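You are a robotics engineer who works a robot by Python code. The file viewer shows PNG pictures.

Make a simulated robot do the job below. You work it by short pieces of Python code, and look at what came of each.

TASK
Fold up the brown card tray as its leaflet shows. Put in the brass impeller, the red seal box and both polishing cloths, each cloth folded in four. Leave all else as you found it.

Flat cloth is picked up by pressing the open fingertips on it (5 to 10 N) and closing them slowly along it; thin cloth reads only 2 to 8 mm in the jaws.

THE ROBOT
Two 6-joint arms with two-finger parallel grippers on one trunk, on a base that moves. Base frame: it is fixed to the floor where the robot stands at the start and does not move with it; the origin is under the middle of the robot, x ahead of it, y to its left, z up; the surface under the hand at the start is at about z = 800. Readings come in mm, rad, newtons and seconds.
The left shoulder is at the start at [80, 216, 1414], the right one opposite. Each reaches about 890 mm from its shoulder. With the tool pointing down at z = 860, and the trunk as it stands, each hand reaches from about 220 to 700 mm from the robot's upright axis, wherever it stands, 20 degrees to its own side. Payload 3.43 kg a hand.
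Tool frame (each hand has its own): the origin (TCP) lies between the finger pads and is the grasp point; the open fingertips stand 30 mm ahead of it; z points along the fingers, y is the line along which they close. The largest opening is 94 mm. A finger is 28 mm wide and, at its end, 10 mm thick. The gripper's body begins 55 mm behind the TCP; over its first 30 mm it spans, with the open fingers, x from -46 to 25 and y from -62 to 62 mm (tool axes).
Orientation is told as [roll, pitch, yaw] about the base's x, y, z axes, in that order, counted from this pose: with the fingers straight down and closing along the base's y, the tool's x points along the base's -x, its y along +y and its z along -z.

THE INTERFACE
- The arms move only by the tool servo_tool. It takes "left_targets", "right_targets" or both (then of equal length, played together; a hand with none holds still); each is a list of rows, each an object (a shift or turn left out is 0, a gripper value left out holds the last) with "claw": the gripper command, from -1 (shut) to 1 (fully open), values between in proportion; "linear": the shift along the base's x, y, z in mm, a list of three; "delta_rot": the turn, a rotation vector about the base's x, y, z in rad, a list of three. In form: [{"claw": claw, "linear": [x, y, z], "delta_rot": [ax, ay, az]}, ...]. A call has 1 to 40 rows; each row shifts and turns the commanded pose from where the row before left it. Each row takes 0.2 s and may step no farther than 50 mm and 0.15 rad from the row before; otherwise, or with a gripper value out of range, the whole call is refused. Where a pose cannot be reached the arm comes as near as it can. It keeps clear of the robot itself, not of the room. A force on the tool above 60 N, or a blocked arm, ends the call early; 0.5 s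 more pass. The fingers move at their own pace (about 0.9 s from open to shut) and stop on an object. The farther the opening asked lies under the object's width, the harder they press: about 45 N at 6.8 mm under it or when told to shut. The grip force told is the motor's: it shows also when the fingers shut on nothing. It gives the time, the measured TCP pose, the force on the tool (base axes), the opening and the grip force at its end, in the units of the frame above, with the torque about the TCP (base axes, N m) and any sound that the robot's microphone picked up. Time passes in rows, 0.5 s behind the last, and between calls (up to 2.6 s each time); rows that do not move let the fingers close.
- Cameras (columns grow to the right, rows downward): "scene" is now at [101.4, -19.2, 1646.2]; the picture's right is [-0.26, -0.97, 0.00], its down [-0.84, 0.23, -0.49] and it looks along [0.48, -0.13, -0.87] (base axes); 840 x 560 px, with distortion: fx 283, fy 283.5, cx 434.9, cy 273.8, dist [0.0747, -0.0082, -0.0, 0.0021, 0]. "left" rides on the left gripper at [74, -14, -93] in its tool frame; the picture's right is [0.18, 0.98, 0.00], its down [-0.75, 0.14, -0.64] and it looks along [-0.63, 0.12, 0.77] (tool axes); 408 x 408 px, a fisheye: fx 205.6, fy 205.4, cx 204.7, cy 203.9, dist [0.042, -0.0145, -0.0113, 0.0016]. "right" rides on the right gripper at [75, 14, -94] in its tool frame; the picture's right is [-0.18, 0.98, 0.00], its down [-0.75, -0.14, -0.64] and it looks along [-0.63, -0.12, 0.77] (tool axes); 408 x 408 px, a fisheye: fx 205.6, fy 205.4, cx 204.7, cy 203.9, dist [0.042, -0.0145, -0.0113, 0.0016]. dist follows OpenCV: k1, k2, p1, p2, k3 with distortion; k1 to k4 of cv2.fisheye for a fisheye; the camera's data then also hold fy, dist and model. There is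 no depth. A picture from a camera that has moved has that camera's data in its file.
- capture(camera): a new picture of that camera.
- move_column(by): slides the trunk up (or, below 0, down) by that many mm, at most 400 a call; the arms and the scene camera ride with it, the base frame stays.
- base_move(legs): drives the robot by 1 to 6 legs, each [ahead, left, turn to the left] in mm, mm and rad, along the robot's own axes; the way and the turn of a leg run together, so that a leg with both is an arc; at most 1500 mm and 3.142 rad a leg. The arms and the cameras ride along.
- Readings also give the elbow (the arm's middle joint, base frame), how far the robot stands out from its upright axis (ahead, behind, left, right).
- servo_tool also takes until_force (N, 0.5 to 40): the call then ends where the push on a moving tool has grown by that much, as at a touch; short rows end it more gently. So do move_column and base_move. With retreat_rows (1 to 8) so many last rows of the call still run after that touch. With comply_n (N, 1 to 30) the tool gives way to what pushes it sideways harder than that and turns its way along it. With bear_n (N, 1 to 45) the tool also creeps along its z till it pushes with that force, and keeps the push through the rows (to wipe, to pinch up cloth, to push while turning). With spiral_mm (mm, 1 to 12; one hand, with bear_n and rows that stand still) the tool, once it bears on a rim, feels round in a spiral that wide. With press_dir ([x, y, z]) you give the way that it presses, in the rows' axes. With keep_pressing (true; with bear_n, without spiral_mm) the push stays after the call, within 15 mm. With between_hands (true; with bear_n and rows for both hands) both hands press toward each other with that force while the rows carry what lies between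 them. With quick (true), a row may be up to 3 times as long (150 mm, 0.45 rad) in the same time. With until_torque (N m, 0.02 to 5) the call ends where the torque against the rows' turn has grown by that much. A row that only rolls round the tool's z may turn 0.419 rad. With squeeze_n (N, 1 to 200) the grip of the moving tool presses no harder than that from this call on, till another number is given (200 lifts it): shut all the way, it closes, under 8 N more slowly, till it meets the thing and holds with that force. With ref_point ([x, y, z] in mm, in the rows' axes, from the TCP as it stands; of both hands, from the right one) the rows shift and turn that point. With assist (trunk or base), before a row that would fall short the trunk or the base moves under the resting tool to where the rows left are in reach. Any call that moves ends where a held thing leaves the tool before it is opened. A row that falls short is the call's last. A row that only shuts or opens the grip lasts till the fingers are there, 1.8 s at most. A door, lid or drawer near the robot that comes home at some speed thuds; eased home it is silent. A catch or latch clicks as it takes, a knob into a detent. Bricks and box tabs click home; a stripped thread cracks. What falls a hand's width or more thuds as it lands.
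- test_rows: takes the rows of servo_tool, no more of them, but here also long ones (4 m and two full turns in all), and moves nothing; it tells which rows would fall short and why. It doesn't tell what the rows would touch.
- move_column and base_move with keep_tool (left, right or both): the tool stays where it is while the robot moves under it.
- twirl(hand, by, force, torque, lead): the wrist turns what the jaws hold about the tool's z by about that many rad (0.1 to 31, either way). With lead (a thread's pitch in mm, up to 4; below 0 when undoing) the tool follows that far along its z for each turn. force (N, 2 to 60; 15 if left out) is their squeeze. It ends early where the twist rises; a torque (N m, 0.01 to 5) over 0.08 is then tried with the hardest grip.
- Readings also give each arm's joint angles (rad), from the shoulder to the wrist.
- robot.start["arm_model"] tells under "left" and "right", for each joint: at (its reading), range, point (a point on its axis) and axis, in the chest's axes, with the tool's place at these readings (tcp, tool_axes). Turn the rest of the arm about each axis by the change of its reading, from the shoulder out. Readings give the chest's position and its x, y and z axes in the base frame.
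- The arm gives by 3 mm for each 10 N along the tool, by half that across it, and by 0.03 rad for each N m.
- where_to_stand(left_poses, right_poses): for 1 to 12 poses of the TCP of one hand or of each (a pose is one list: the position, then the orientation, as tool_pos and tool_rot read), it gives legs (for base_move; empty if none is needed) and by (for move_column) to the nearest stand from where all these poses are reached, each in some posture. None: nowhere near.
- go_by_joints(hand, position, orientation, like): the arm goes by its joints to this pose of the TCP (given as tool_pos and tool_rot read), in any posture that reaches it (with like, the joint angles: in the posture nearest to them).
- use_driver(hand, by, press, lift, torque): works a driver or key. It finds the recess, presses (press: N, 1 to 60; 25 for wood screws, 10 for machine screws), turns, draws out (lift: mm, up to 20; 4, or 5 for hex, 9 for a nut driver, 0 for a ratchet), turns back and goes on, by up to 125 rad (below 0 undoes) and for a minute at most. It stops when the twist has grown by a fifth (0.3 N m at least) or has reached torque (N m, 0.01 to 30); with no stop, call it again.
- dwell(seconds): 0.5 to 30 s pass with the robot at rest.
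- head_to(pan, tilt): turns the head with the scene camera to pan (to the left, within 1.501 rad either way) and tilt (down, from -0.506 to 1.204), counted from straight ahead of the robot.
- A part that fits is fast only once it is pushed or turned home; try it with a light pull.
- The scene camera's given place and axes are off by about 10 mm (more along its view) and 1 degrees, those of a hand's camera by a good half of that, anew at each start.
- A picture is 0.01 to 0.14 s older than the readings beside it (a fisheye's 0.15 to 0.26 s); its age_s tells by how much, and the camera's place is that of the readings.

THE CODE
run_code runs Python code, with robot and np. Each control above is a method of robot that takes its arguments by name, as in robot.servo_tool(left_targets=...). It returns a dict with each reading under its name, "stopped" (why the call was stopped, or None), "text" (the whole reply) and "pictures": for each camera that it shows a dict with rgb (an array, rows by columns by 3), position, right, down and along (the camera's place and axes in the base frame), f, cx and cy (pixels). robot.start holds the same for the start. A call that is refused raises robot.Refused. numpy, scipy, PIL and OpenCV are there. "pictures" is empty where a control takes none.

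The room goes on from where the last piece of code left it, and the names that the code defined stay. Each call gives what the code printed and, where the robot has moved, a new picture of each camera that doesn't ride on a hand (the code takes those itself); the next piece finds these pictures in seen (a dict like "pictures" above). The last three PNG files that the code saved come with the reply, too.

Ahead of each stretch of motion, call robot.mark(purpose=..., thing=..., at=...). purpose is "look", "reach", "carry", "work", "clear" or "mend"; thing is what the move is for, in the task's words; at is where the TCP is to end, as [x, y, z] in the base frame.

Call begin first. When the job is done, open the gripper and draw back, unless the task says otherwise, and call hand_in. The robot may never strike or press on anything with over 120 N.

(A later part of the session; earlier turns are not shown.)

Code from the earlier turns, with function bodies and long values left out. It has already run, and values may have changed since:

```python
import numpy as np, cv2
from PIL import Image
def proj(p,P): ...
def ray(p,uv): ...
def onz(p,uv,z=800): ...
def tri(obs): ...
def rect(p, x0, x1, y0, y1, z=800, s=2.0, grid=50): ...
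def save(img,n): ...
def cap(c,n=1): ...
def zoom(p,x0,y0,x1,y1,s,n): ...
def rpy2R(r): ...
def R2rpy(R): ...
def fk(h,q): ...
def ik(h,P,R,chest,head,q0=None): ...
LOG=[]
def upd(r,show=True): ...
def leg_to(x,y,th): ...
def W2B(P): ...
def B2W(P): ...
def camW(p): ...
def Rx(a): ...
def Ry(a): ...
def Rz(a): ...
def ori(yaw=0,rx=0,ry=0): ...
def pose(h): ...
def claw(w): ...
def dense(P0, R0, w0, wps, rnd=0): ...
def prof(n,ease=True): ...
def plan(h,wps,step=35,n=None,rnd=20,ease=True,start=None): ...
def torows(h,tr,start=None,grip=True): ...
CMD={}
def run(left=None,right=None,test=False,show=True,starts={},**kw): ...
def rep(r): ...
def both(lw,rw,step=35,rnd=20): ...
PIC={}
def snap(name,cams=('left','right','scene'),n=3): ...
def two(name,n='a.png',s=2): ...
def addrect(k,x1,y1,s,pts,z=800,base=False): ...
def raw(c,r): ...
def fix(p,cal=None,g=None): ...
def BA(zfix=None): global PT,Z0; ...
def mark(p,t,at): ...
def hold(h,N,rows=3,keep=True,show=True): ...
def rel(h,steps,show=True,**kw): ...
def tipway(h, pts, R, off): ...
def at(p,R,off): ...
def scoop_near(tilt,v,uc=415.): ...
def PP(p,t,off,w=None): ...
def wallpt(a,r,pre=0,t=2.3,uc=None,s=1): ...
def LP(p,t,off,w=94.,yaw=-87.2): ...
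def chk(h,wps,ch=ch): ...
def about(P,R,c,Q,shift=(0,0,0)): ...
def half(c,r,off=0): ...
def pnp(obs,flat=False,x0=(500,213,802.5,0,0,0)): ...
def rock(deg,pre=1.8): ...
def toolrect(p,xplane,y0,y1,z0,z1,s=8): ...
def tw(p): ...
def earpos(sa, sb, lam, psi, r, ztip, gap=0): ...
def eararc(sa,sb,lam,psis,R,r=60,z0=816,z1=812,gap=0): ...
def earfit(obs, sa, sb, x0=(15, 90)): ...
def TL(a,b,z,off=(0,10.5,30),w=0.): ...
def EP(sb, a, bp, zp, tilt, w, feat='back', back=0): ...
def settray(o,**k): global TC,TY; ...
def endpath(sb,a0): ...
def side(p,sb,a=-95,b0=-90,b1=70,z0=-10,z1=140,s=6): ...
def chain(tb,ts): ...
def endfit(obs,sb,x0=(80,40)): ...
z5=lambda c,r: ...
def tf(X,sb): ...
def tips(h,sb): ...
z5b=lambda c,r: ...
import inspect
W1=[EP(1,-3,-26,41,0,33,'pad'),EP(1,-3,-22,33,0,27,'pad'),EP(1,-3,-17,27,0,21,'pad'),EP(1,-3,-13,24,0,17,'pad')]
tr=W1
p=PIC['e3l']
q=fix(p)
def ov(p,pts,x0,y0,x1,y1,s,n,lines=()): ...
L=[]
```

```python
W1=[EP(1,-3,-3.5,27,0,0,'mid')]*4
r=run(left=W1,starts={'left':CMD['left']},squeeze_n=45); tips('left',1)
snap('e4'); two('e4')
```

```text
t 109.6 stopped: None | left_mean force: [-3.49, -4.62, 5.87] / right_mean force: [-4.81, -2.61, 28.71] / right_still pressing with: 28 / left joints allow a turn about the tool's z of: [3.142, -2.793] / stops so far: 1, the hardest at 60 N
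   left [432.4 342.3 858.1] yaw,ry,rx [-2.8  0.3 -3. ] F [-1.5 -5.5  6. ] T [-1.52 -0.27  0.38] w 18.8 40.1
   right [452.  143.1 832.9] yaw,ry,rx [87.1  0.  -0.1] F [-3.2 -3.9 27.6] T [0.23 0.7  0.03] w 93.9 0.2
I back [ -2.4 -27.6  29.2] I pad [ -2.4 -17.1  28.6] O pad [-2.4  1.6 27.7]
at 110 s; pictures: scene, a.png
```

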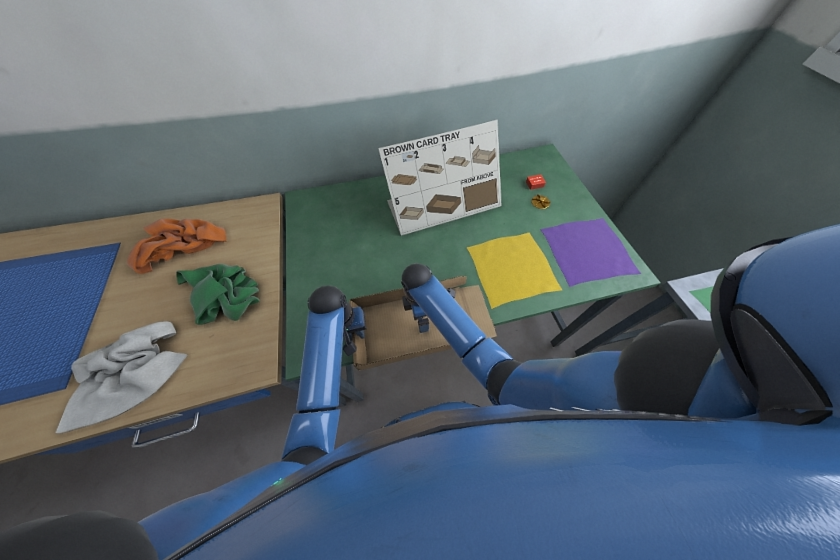

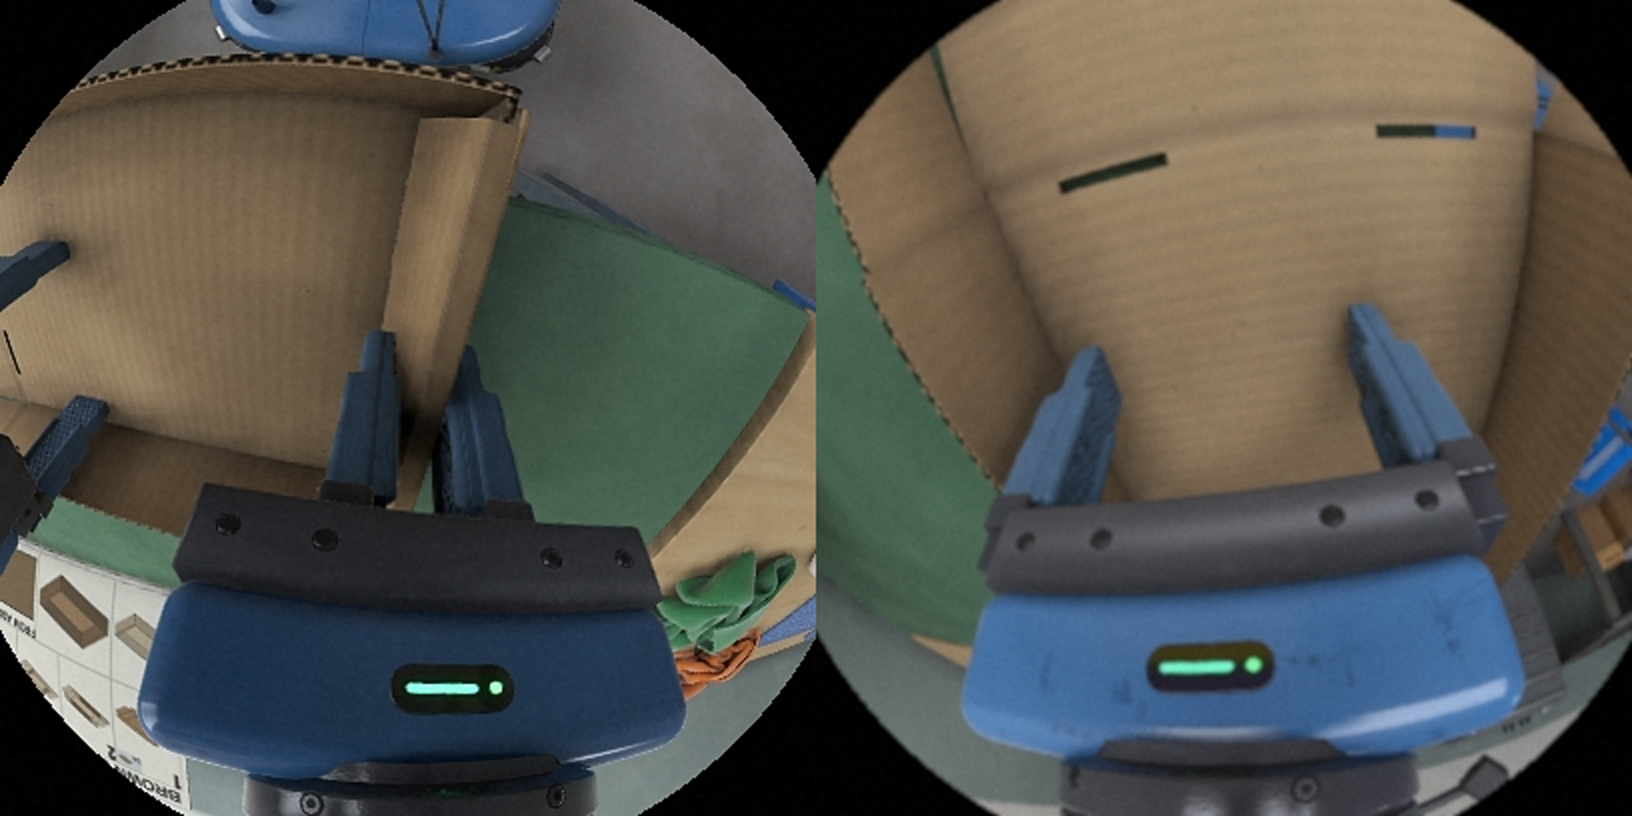

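```python
p=PIC['e4l']
L=[]
for tb,th in ((88.5,167),):
    c=chain(tb,th)
    for i in (1,2,3):
        L.append((tw((-91.5,143+c[i][0],c[i][1]-2.5)),tw((91.5,143+c[i][0],c[i][1]-2.5))))
    L.append((tw((-91.5,143+c[2][0],c[2][1]-2.5)),tw((-91.5,143+c[3][0],c[3][1]-2.5))))
    print(np.array(c).round(1))
L.append((tw((-70,137.4,0)),tw((-35,137.4,0))))
ov(p,[],170,30,290,200,7,'b.png',L); zoom(p,170,30,290,200,7,'a.png'); zoom(p,150,150,270,270,8,'c.png')
```

```text
[[  0.    1.3]
 [  1.7  65.3]
 [ -4.   66.1]
 [-19.6   5.6]]
at 110 s; pictures: b.png, a.png, c.png
```

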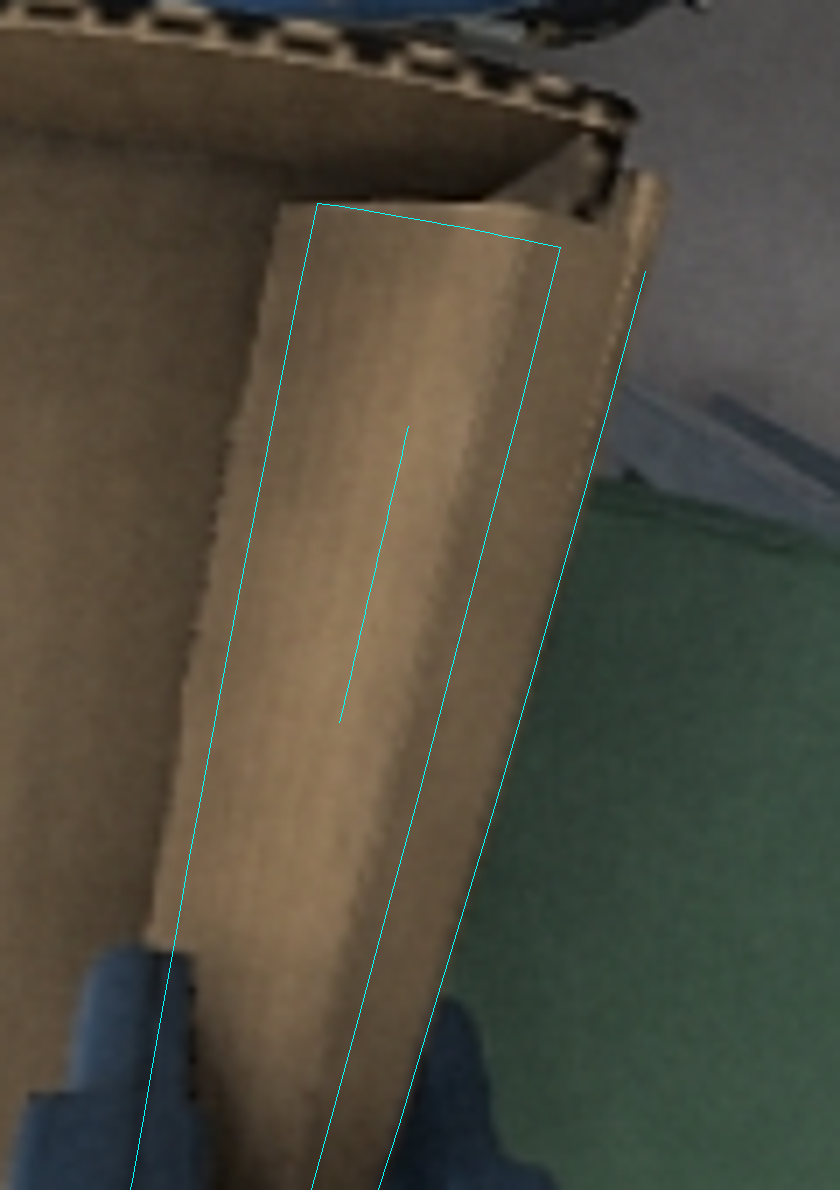

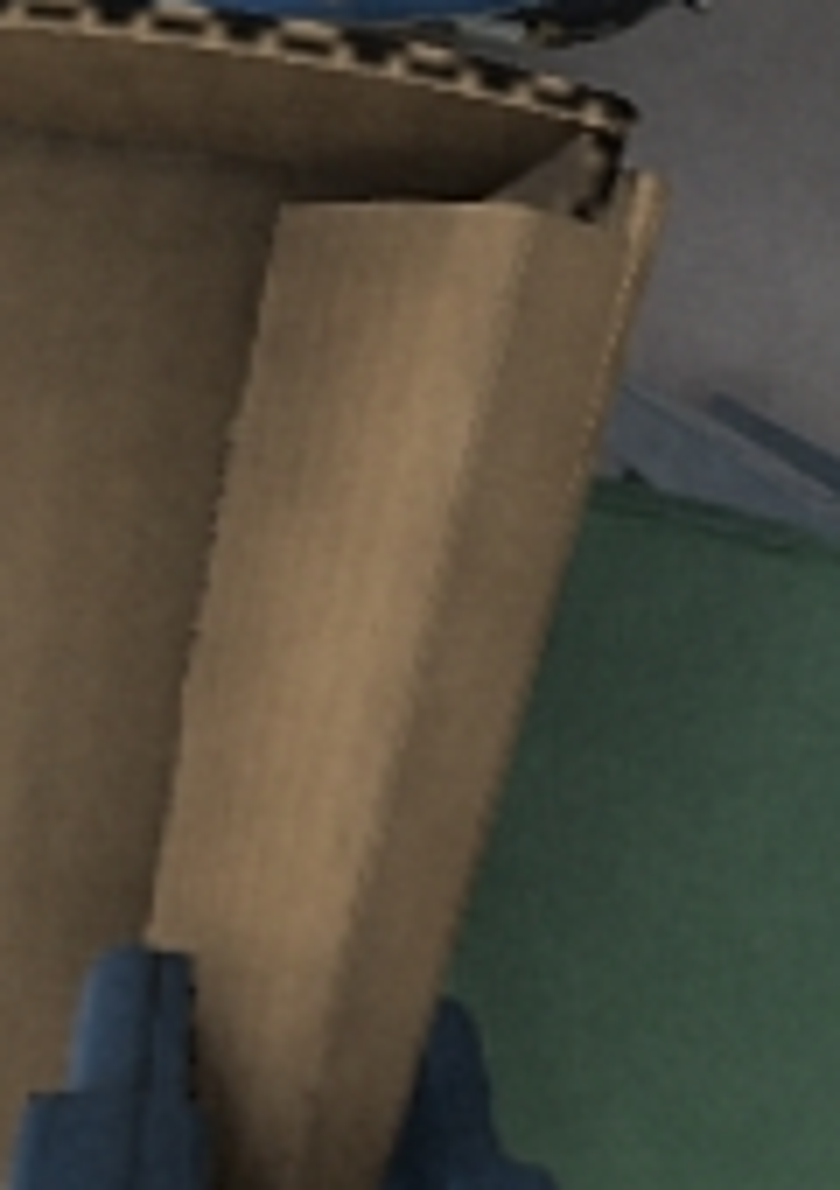

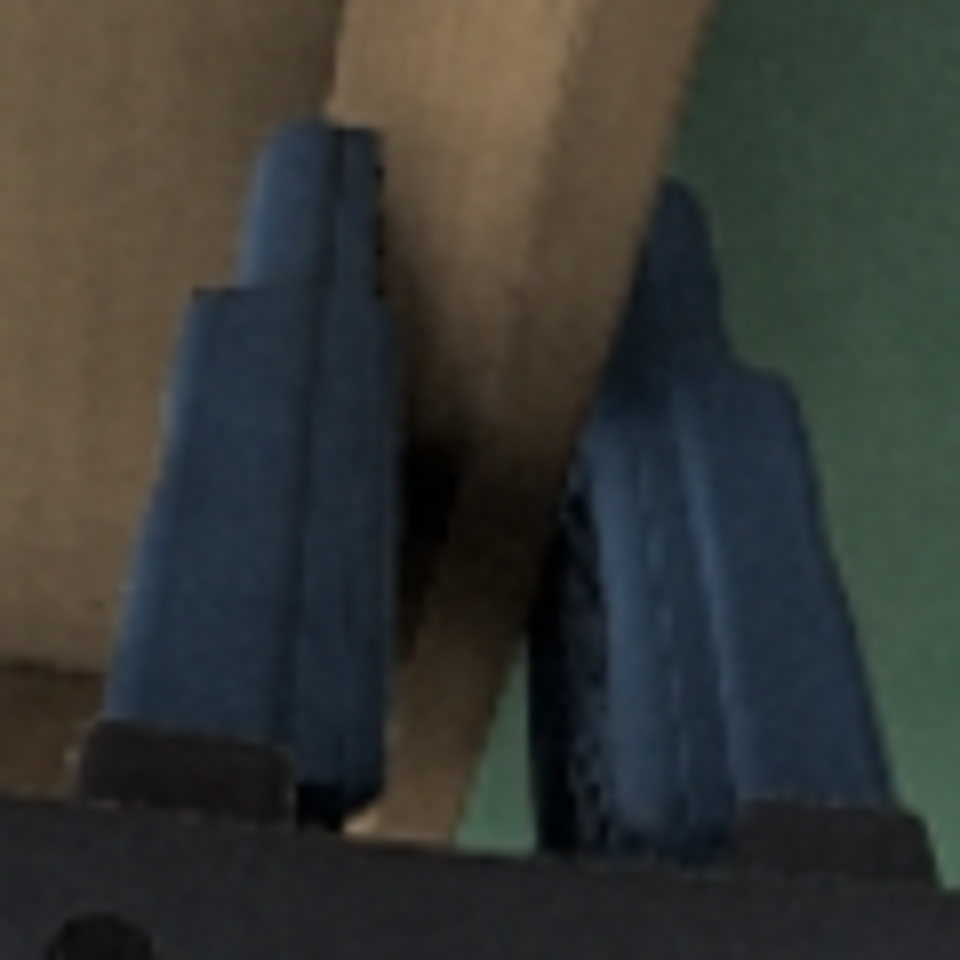

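```python
W1=[EP(1,-3,-8,28,0,29,'mid'),EP(1,-3,-10,27,0,30,'mid'),EP(1,-3,-10.5,17,0,31,'mid'),EP(1,-3,-9.5,9,0,31,'mid'),EP(1,-3,-6,9,0,0,'mid'),EP(1,-3,-3,10,0,0,'mid'),EP(1,-3,-2.8,10.5,0,0,'mid'),EP(1,-3,-2.8,10.5,0,0,'mid'),EP(1,-3,-2.8,10.5,0,0,'mid')]
mark('work','brown card tray: press the left inner wall home',W1[-1][0])
print(run(left=W1,starts={'left':CMD['left']},test=True))
r=run(left=W1,starts={'left':CMD['left']},squeeze_n=45); tips('left',1)
snap('e5'); two('e5')
```

```text
every row is in reach
t 111.6 stopped: None | left_mean force: [-3.43, -2.0, 1.79] / right_mean force: [-3.57, -1.84, 26.84] / right_still pressing with: 28 / left joints allow a turn about the tool's z of: [3.142, -2.793] / stops so far: 1, the hardest at 60 N
   left [431.9 345.  838.8] yaw,ry,rx [-2.8  0.1  0. ] F [-2.4 -2.9  1.8] T [ 0.03 -0.18  0.23] w 12.7 44.5
   right [452.5 143.8 832.9] yaw,ry,rx [87.1  0.  -0. ] F [-2.8 -2.9 26.9] T [0.28 0.55 0.08] w 94.0 0.0
I back [ -3.  -20.4   8.8] I pad [-3.  -9.9  8.8] O pad [-3.   2.8  8.8]
at 112 s; pictures: scene, a.png
```

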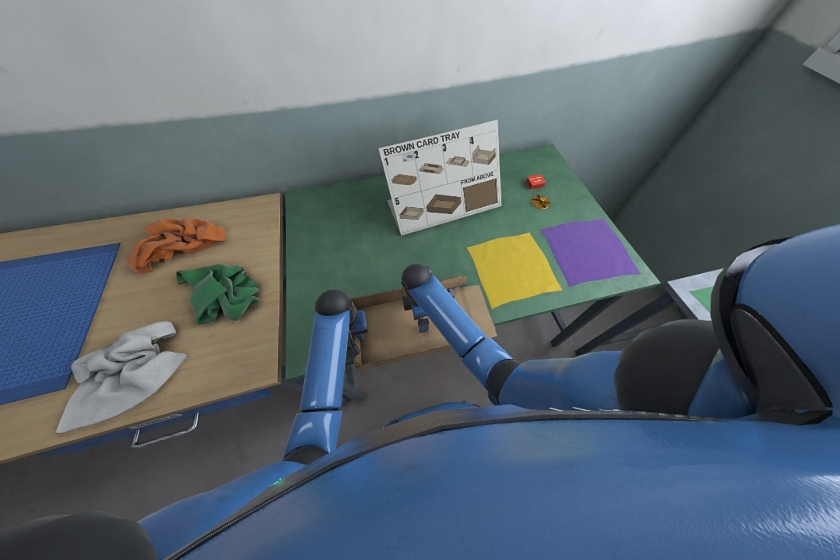

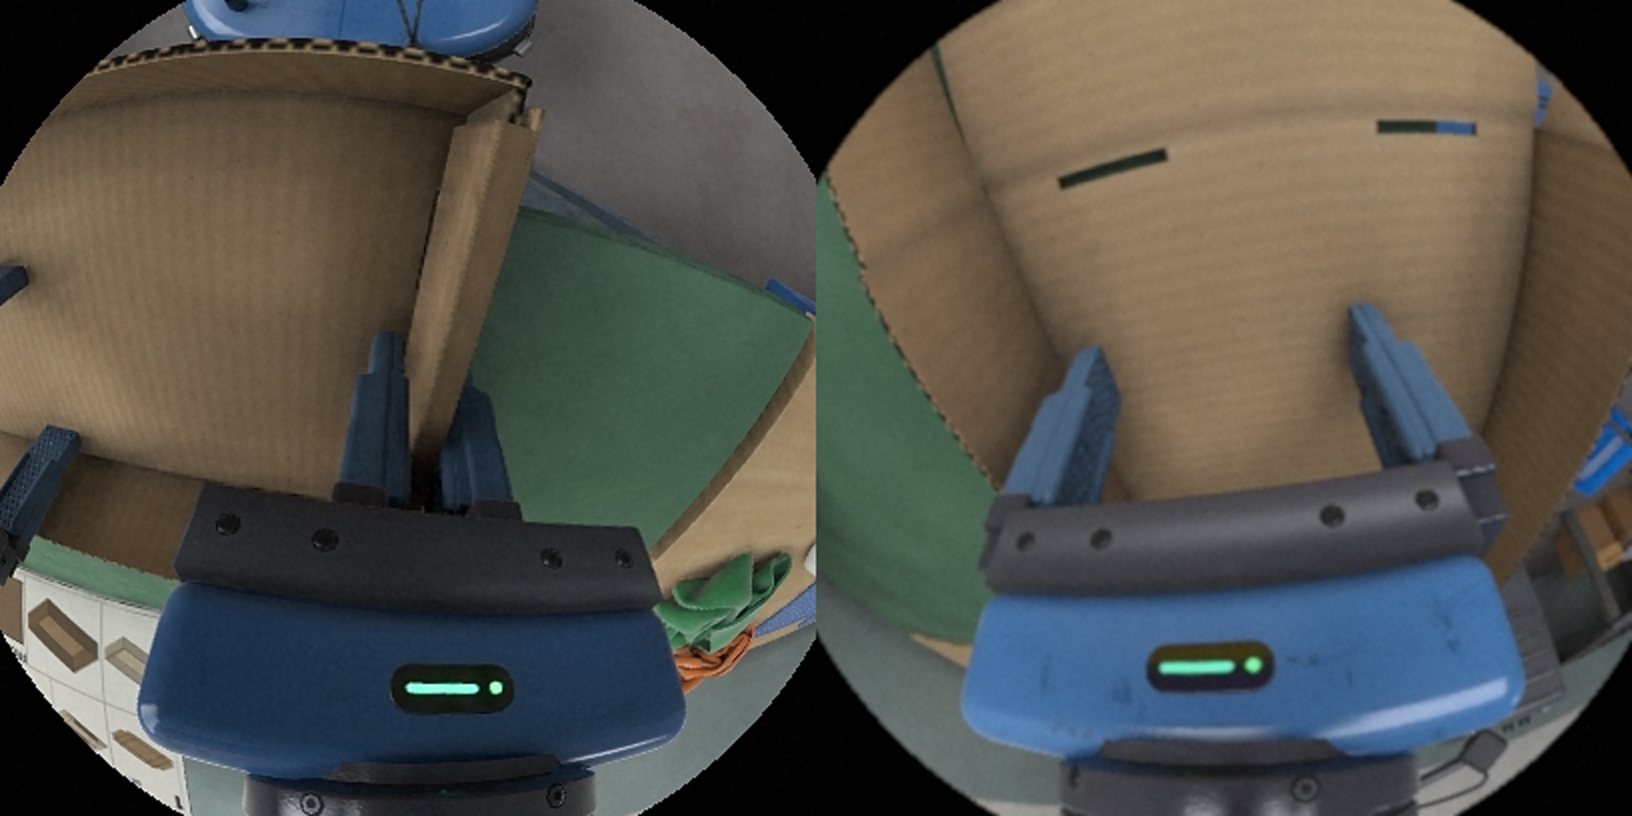

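```python
p=PIC['e5l']; print(r['text'][-600:])
zoom(p,190,30,290,180,8,'a.png')
L=[(tw((-70,137.4,0)),tw((-35,137.4,0))),(tw((-91.5,137.3,64)),tw((91.5,137.3,64))),(tw((-91.5,143,64)),tw((91.5,143,64)))]
ov(p,[],190,30,290,180,8,'b.png',L)
```

```text
]
right_still pressing with: 28
right_torque: [0.46, 0.41, 0.08]
right_width: 94.0
right_finger_force: 0.0
right_joint angles: [-0.384, 0.119, 0.0, 1.499, 0.0, -1.62, -1.138]
right_elbow: [157.0, -34.0, 1059.0]
left joints allow a turn about the tool's z of: [3.142, -2.793]
trunk travel left (down, up): [-746.0, 94.0]
robot x, y, heading: [77.0, 191.6, -0.365]
stands out: [510.0, 400.0, 380.0, 350.0]
chest position: [77.2, 195.7, 1414.2]
chest axes: [[0.9335, -0.3586, 0.0028], [0.3586, 0.9335, 0.0002], [-0.0026, 0.0008, 1.0]]
head pan, tilt: [-0.264, 1.054]
stops so far: 1, the hardest at 60 N
at 112 s; pictures: a.png, b.png
```

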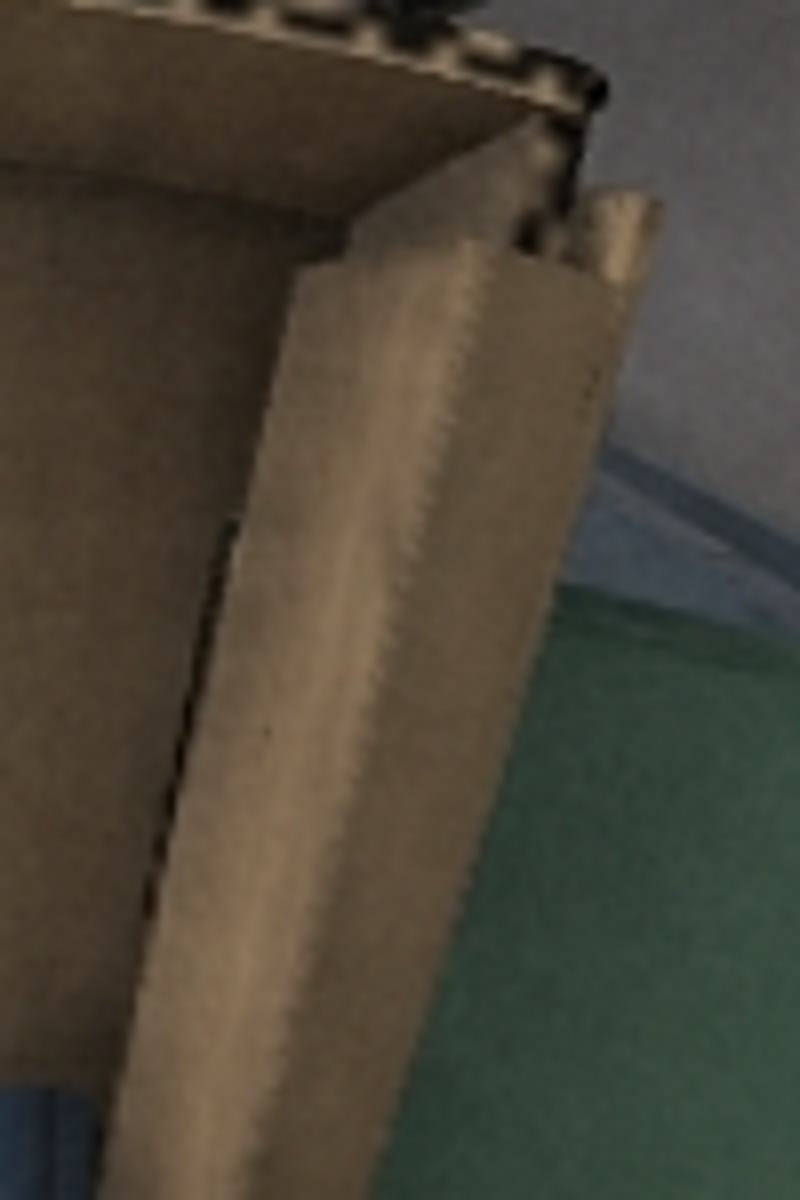

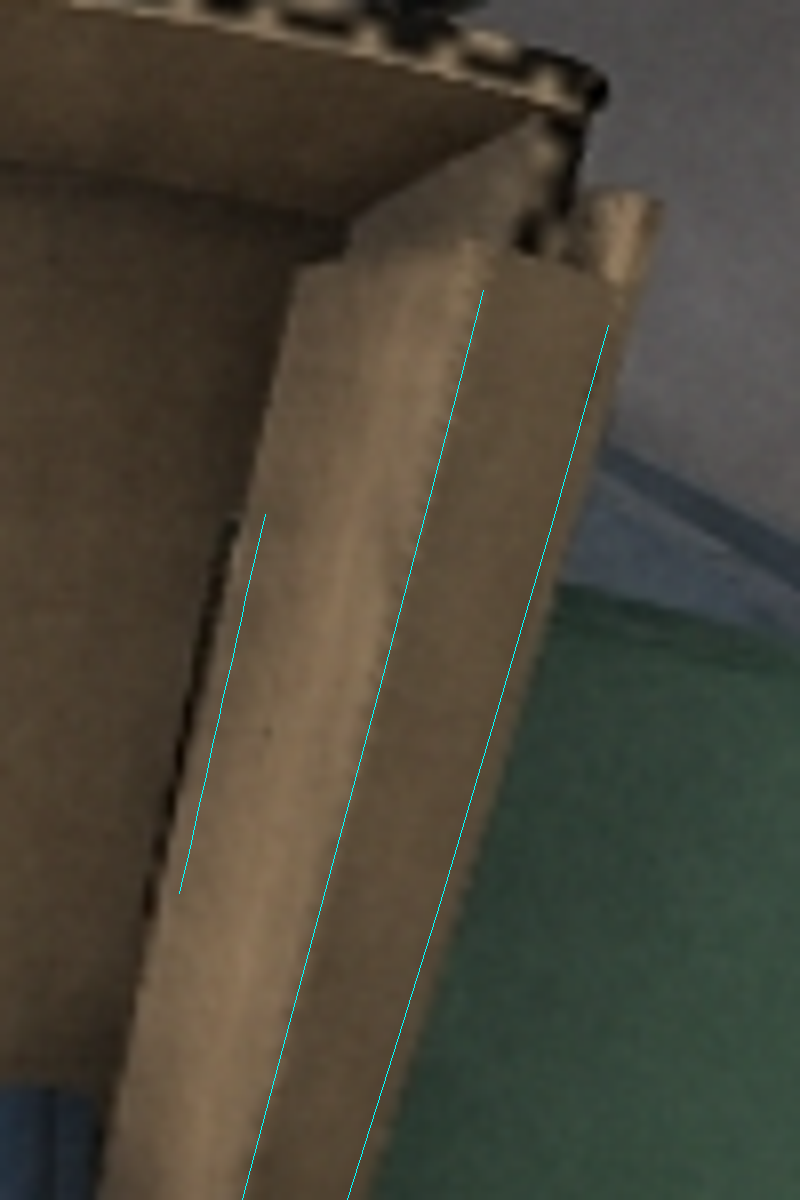

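```python
mark('work','brown card tray: press the left inner wall down into its slots',pose('left')[0]-[0,0,4])
r=hold('left',42,rows=4,keep=False); tips('left',1)
snap('e6'); zoom(PIC['e6l'],190,30,290,180,8,'a.png')
```

```text
t 112.6 stopped: None | left_mean force: [-6.45, 1.22, 26.4] / right_mean force: [0.8, -2.76, 25.24] / right_still pressing with: 28 / left joints allow a turn about the tool's z of: [3.142, -2.793] / stops so far: 1, the hardest at 60 N
   left [432.  344.9 838.7] yaw,ry,rx [-2.8 -0.   0.1] F [-9.1 -1.  40.3] T [0.13 0.14 0.19] w 12.7 44.5
   right [452.6 143.7 832.9] yaw,ry,rx [87.1 -0.1  0.1] F [ 2.3 -1.3 27.7] T [0.25 0.65 0.09] w 94.0 0.0
I back [ -2.9 -20.4   8.7] I pad [-2.9 -9.9  8.7] O pad [-2.9  2.8  8.7]
at 113 s; pictures: scene, a.png
```

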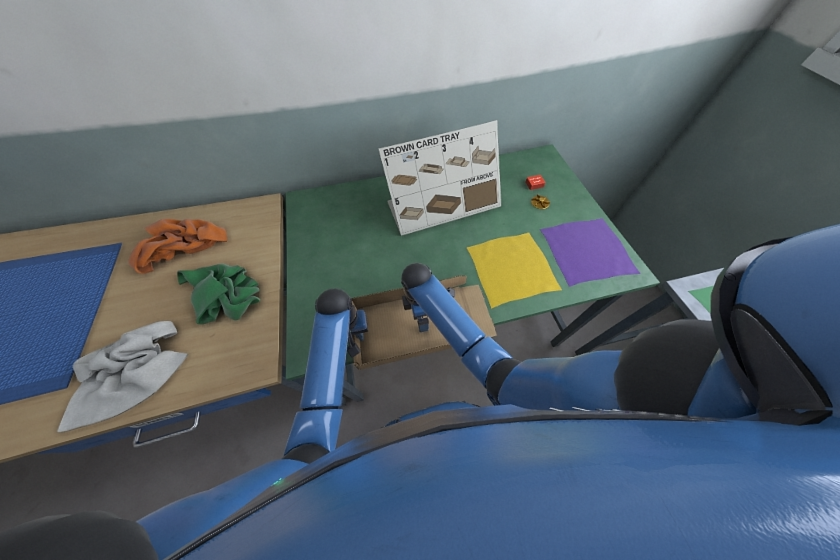

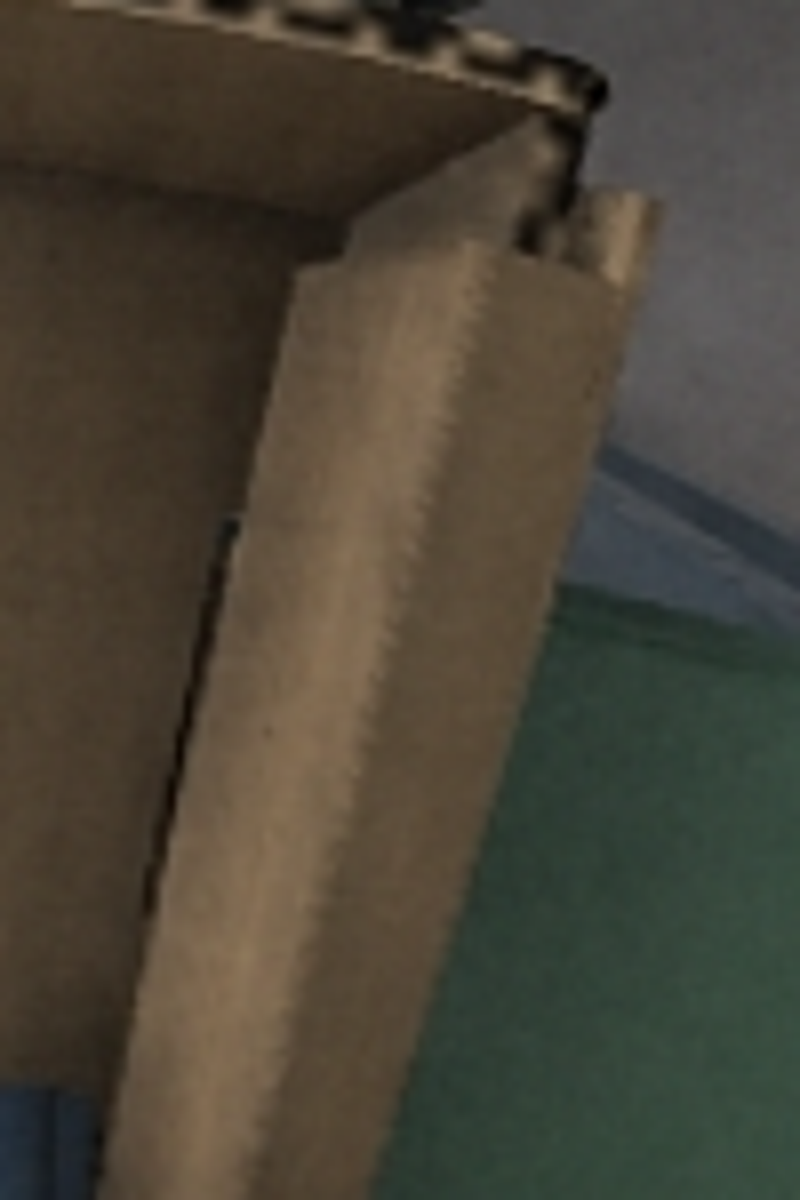

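```python
for L in LOG:
    t=L.get('text','')
    if any(k in t.lower() for k in ('click','sound','heard','thud')): print(L.get('time'),[x for x in t.split('\n') if any(k in x.lower() for k in ('click','sound','heard','thud'))])
print(set(k for L in LOG for k in L))
print(LOG[-1]['text'])
snap('e6',n=6); p=PIC['e6l']; zoom(p,225,40,280,80,20,'a.png'); zoom(PIC['e6s'],335,280,415,380,10,'b.png')
```

```text
{'right_still pressing with', 'stopped in row 3 (left hand)', 'left_torque', 'left_still pressing with', 'stands out', 'right_joint angles', 'right_wrist_force', 'right_mean force', 'left_joint angles', 'stops so far', 'stopped in row 12 (right hand)', 'stopped in row 2 (left hand)', 'left_tool_pos', 'left_finger_force', "left joints allow a turn about the tool's z of", 'stopped', 'left_wrist_force', 'chest position', 'text', 'robot x, y, heading', 'right_finger_force', 'right_tool_rot', 'right_elbow', 'right_torque', 'left_tool_rot', "right joints allow a turn about the tool's z of", 'left_mean force', 'right_tool_pos', 'head pan, tilt', 'trunk travel left (down, up)', 'left_width', 'chest axes', 'right_width', 'time', 'left_elbow'}
time: 112.6
left_tool_pos: [526.8, 167.5, 838.7]
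left_tool_rot: [0.002, 0.0, -0.414]
left_wrist_force: [-8.9, 2.3, 40.3]
left_mean force: [-6.45, 1.22, 26.4]
left_torque: [0.17, 0.09, 0.19]
left_width: 12.7
left_finger_force: 44.5
left_joint angles: [-0.225, 0.012, 0.0, 1.637, 0.002, -1.656, 0.178]
left_elbow: [267.0, 344.0, 1053.0]
right_tool_pos: [474.0, -27.8, 832.9]
right_tool_rot: [-0.002, -0.002, 1.155]
right_wrist_force: [1.7, -2.0, 27.7]
right_mean force: [0.8, -2.76, 25.24]
right_still pressing with: 28
right_torque: [0.47, 0.52, 0.09]
right_width: 94.0
right_finger_force: 0.0
right_joint angles: [-0.38, 0.126, 0.0, 1.484, 0.002, -1.614, -1.141]
right_elbow: [160.0, -34.0, 1060.0]
left joints allow a turn about the tool's z of: [3.142, -2.793]
trunk travel left (down, up): [-746.0, 94.0]
robot x, y, heading: [77.0, 191.7, -0.365]
stands out: [510.0, 400.0, 380.0, 350.0]
chest position: [72.9, 196.8, 1414.7]
chest axes: [[0.9336, -0.3582, 0.0061], [0.3582, 0.9336, 0.0006], [-0.0059, 0.0016, 1.0]]
head pan, tilt: [-0.264, 1.054]
stops so far: 1, the hardest at 60 N
at 113 s; pictures: a.png, b.png
```

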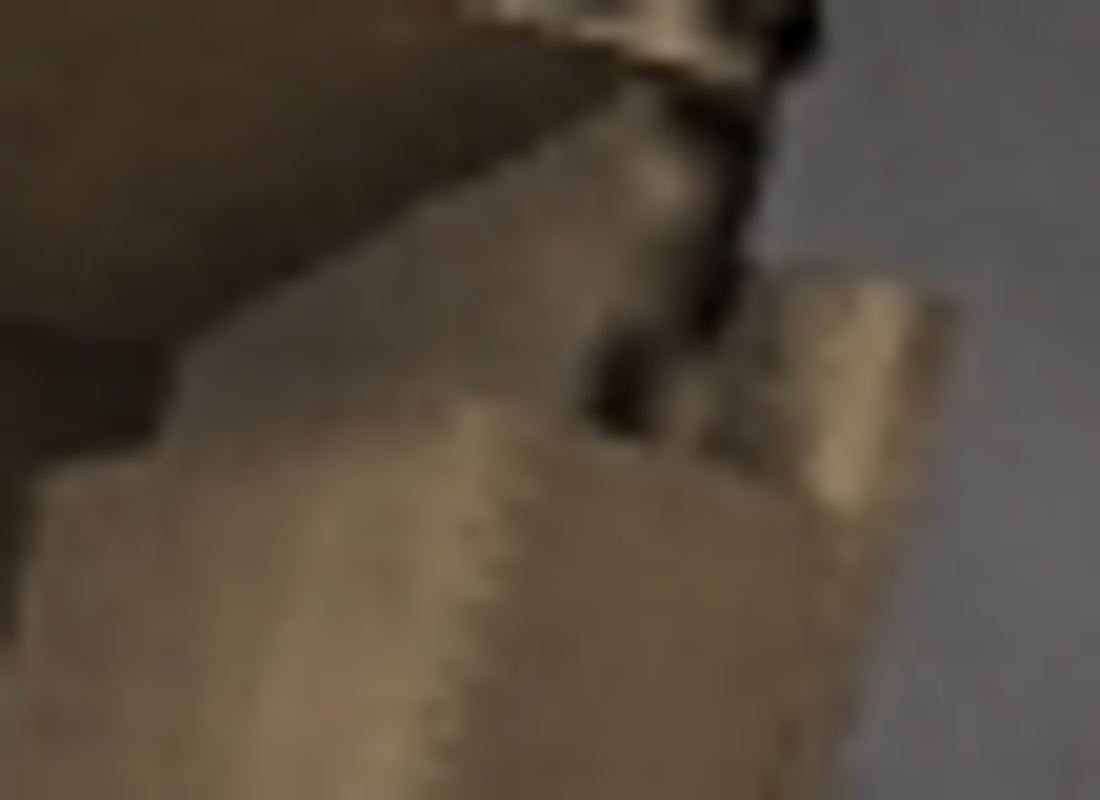

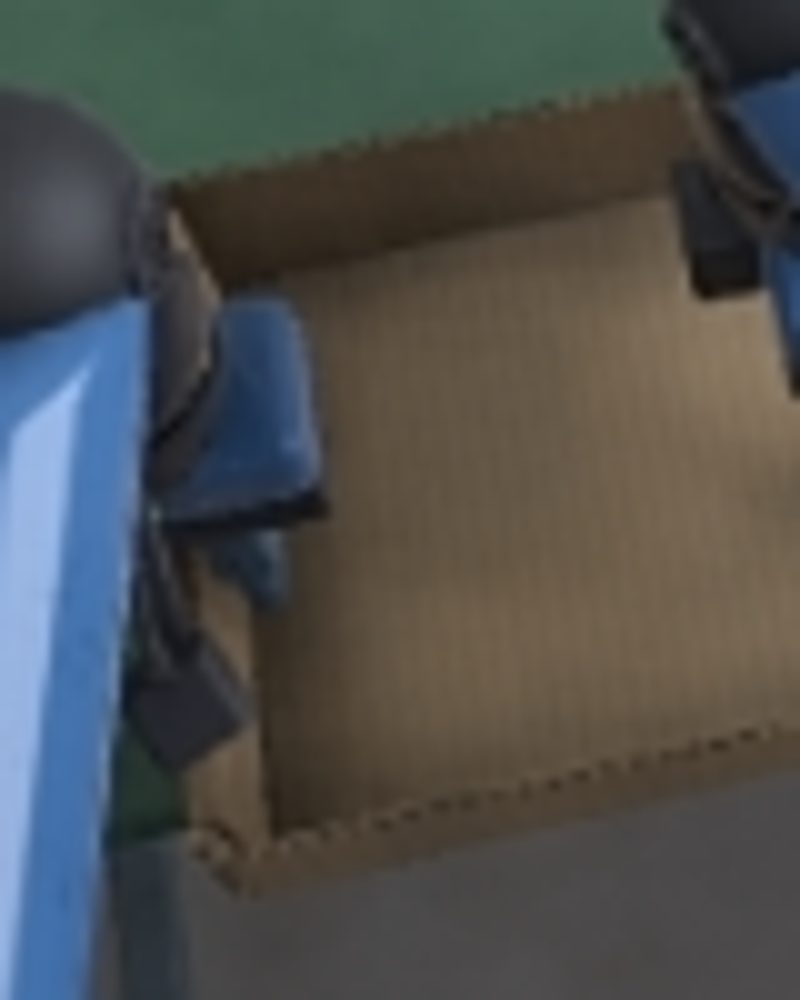

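```python
r=robot.servo_tool(left_targets=[{'linear':[0,0,0],'claw':-1}]*4,bear_n=32,squeeze_n=22); upd(r,False); rep(r); tips('left',1)
snap('e7',n=6); p=PIC['e7l']; zoom(p,225,40,280,80,20,'b.png'); zoom(p,190,30,290,180,8,'a.png')
```

```text
t 113.7 stopped: None | left_mean force: [-4.53, 0.64, 29.24] / right_mean force: [-0.73, -1.0, 29.13] / right_still pressing with: 28 / left joints allow a turn about the tool's z of: [3.142, -2.793] / heard: click, click / stops so far: 1, the hardest at 60 N
   left [432.6 344.7 834.7] yaw,ry,rx [-2.7 -0.7  0.1] F [-3.1 -0.4 25.9] T [ 0.1  -0.01  0.26] w 13.5 22.0
   right [452.6 143.7 832.9] yaw,ry,rx [87.1 -0.1  0.1] F [-0.7 -1.5 29. ] T [0.26 0.64 0.09] w 94.0 0.1
I back [ -1.9 -20.9   4.7] I pad [ -1.9 -10.4   4.7] O pad [-2.   3.1  4.7]
at 114 s; pictures: scene, b.png, a.png
```

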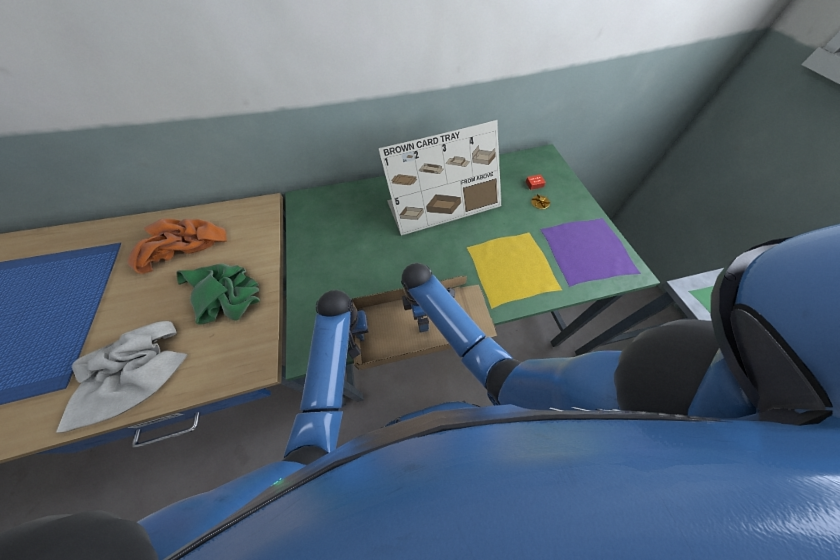

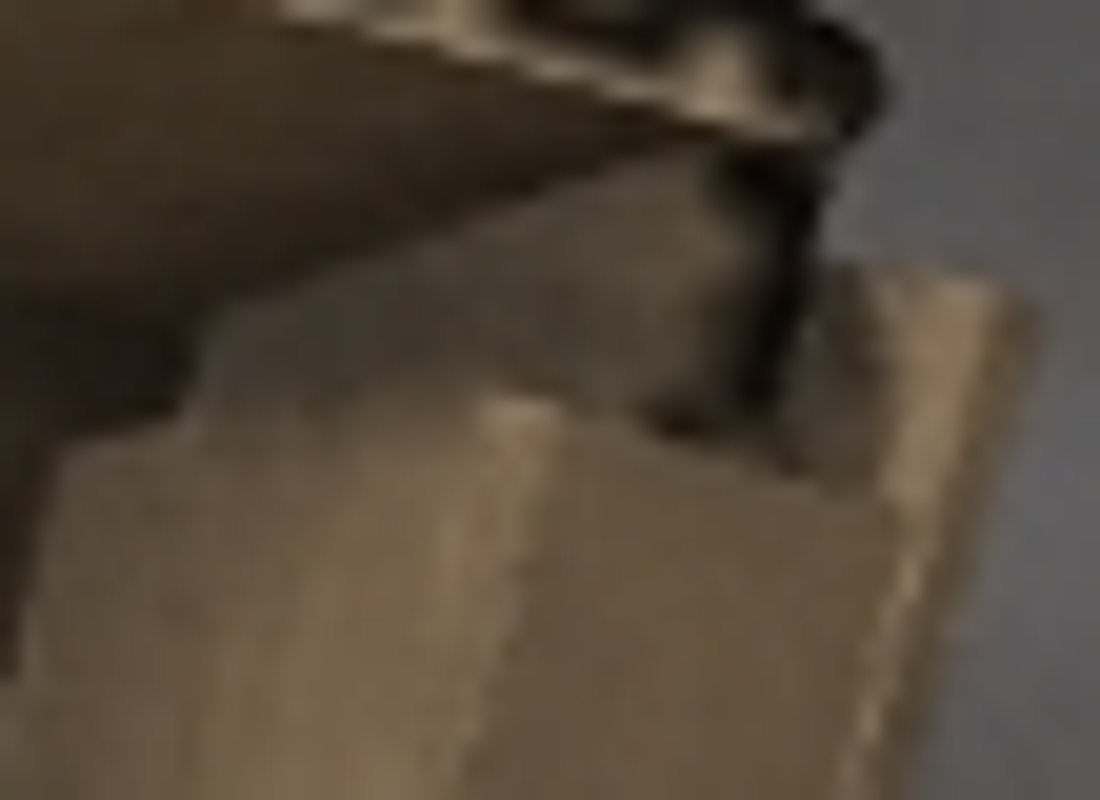

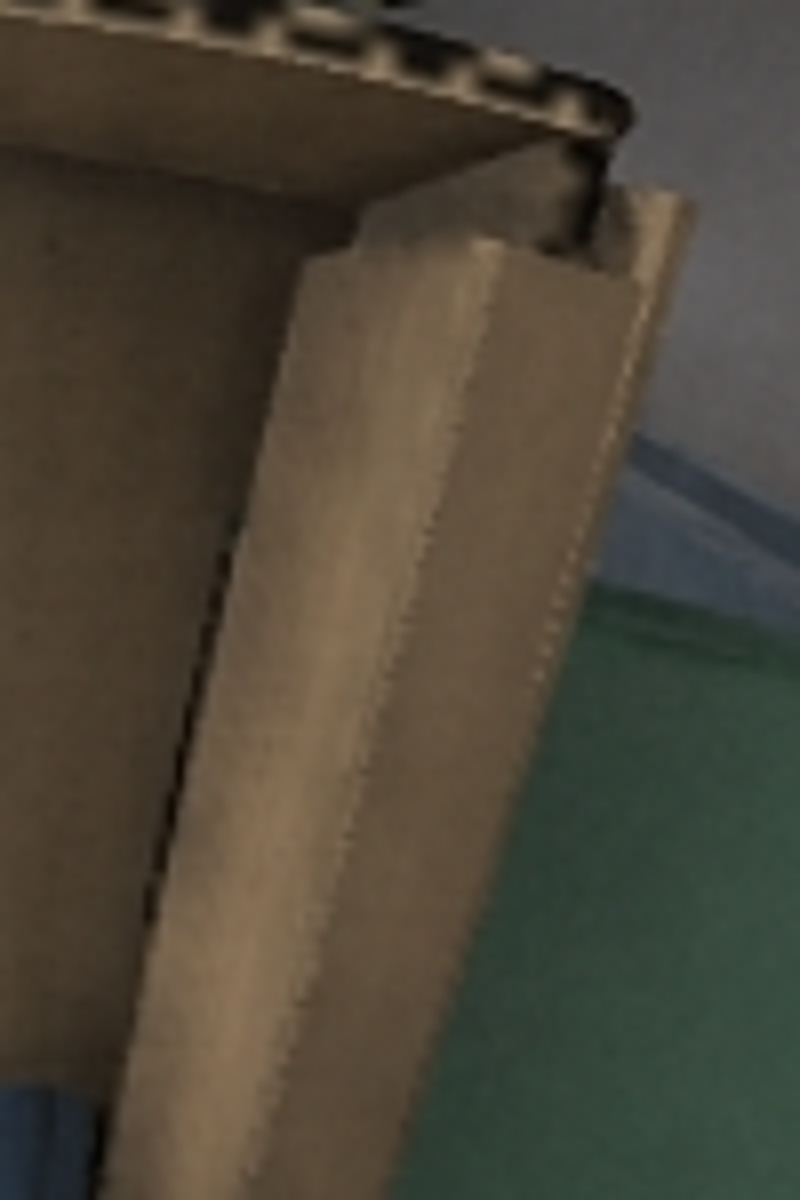

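```python
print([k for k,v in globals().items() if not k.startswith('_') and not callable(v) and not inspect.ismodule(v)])
zoom(PIC['e7r'],204,0,408,204,5,'a.png'); zoom(PIC['e7s'],410,260,520,370,9,'b.png')
```

```text
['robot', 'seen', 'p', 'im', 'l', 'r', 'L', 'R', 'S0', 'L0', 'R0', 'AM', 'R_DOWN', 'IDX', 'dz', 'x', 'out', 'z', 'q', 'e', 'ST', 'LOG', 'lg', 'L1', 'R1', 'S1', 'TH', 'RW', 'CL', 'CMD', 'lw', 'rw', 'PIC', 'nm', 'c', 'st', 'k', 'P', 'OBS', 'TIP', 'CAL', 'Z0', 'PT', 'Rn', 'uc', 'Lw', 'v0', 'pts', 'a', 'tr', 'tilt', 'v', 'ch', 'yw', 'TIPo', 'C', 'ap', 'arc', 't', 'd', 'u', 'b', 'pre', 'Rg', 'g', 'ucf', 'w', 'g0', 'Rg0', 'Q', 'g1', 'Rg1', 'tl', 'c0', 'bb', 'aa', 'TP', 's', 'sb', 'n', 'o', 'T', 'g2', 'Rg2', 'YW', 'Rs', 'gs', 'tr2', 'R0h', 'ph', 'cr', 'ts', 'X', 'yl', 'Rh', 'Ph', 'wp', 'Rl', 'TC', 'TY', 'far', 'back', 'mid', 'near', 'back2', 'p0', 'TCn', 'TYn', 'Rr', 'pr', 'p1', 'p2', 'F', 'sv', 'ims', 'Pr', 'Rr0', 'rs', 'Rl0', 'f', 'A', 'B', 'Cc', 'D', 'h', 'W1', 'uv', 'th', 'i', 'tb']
at 114 s; pictures: a.png, b.png
```

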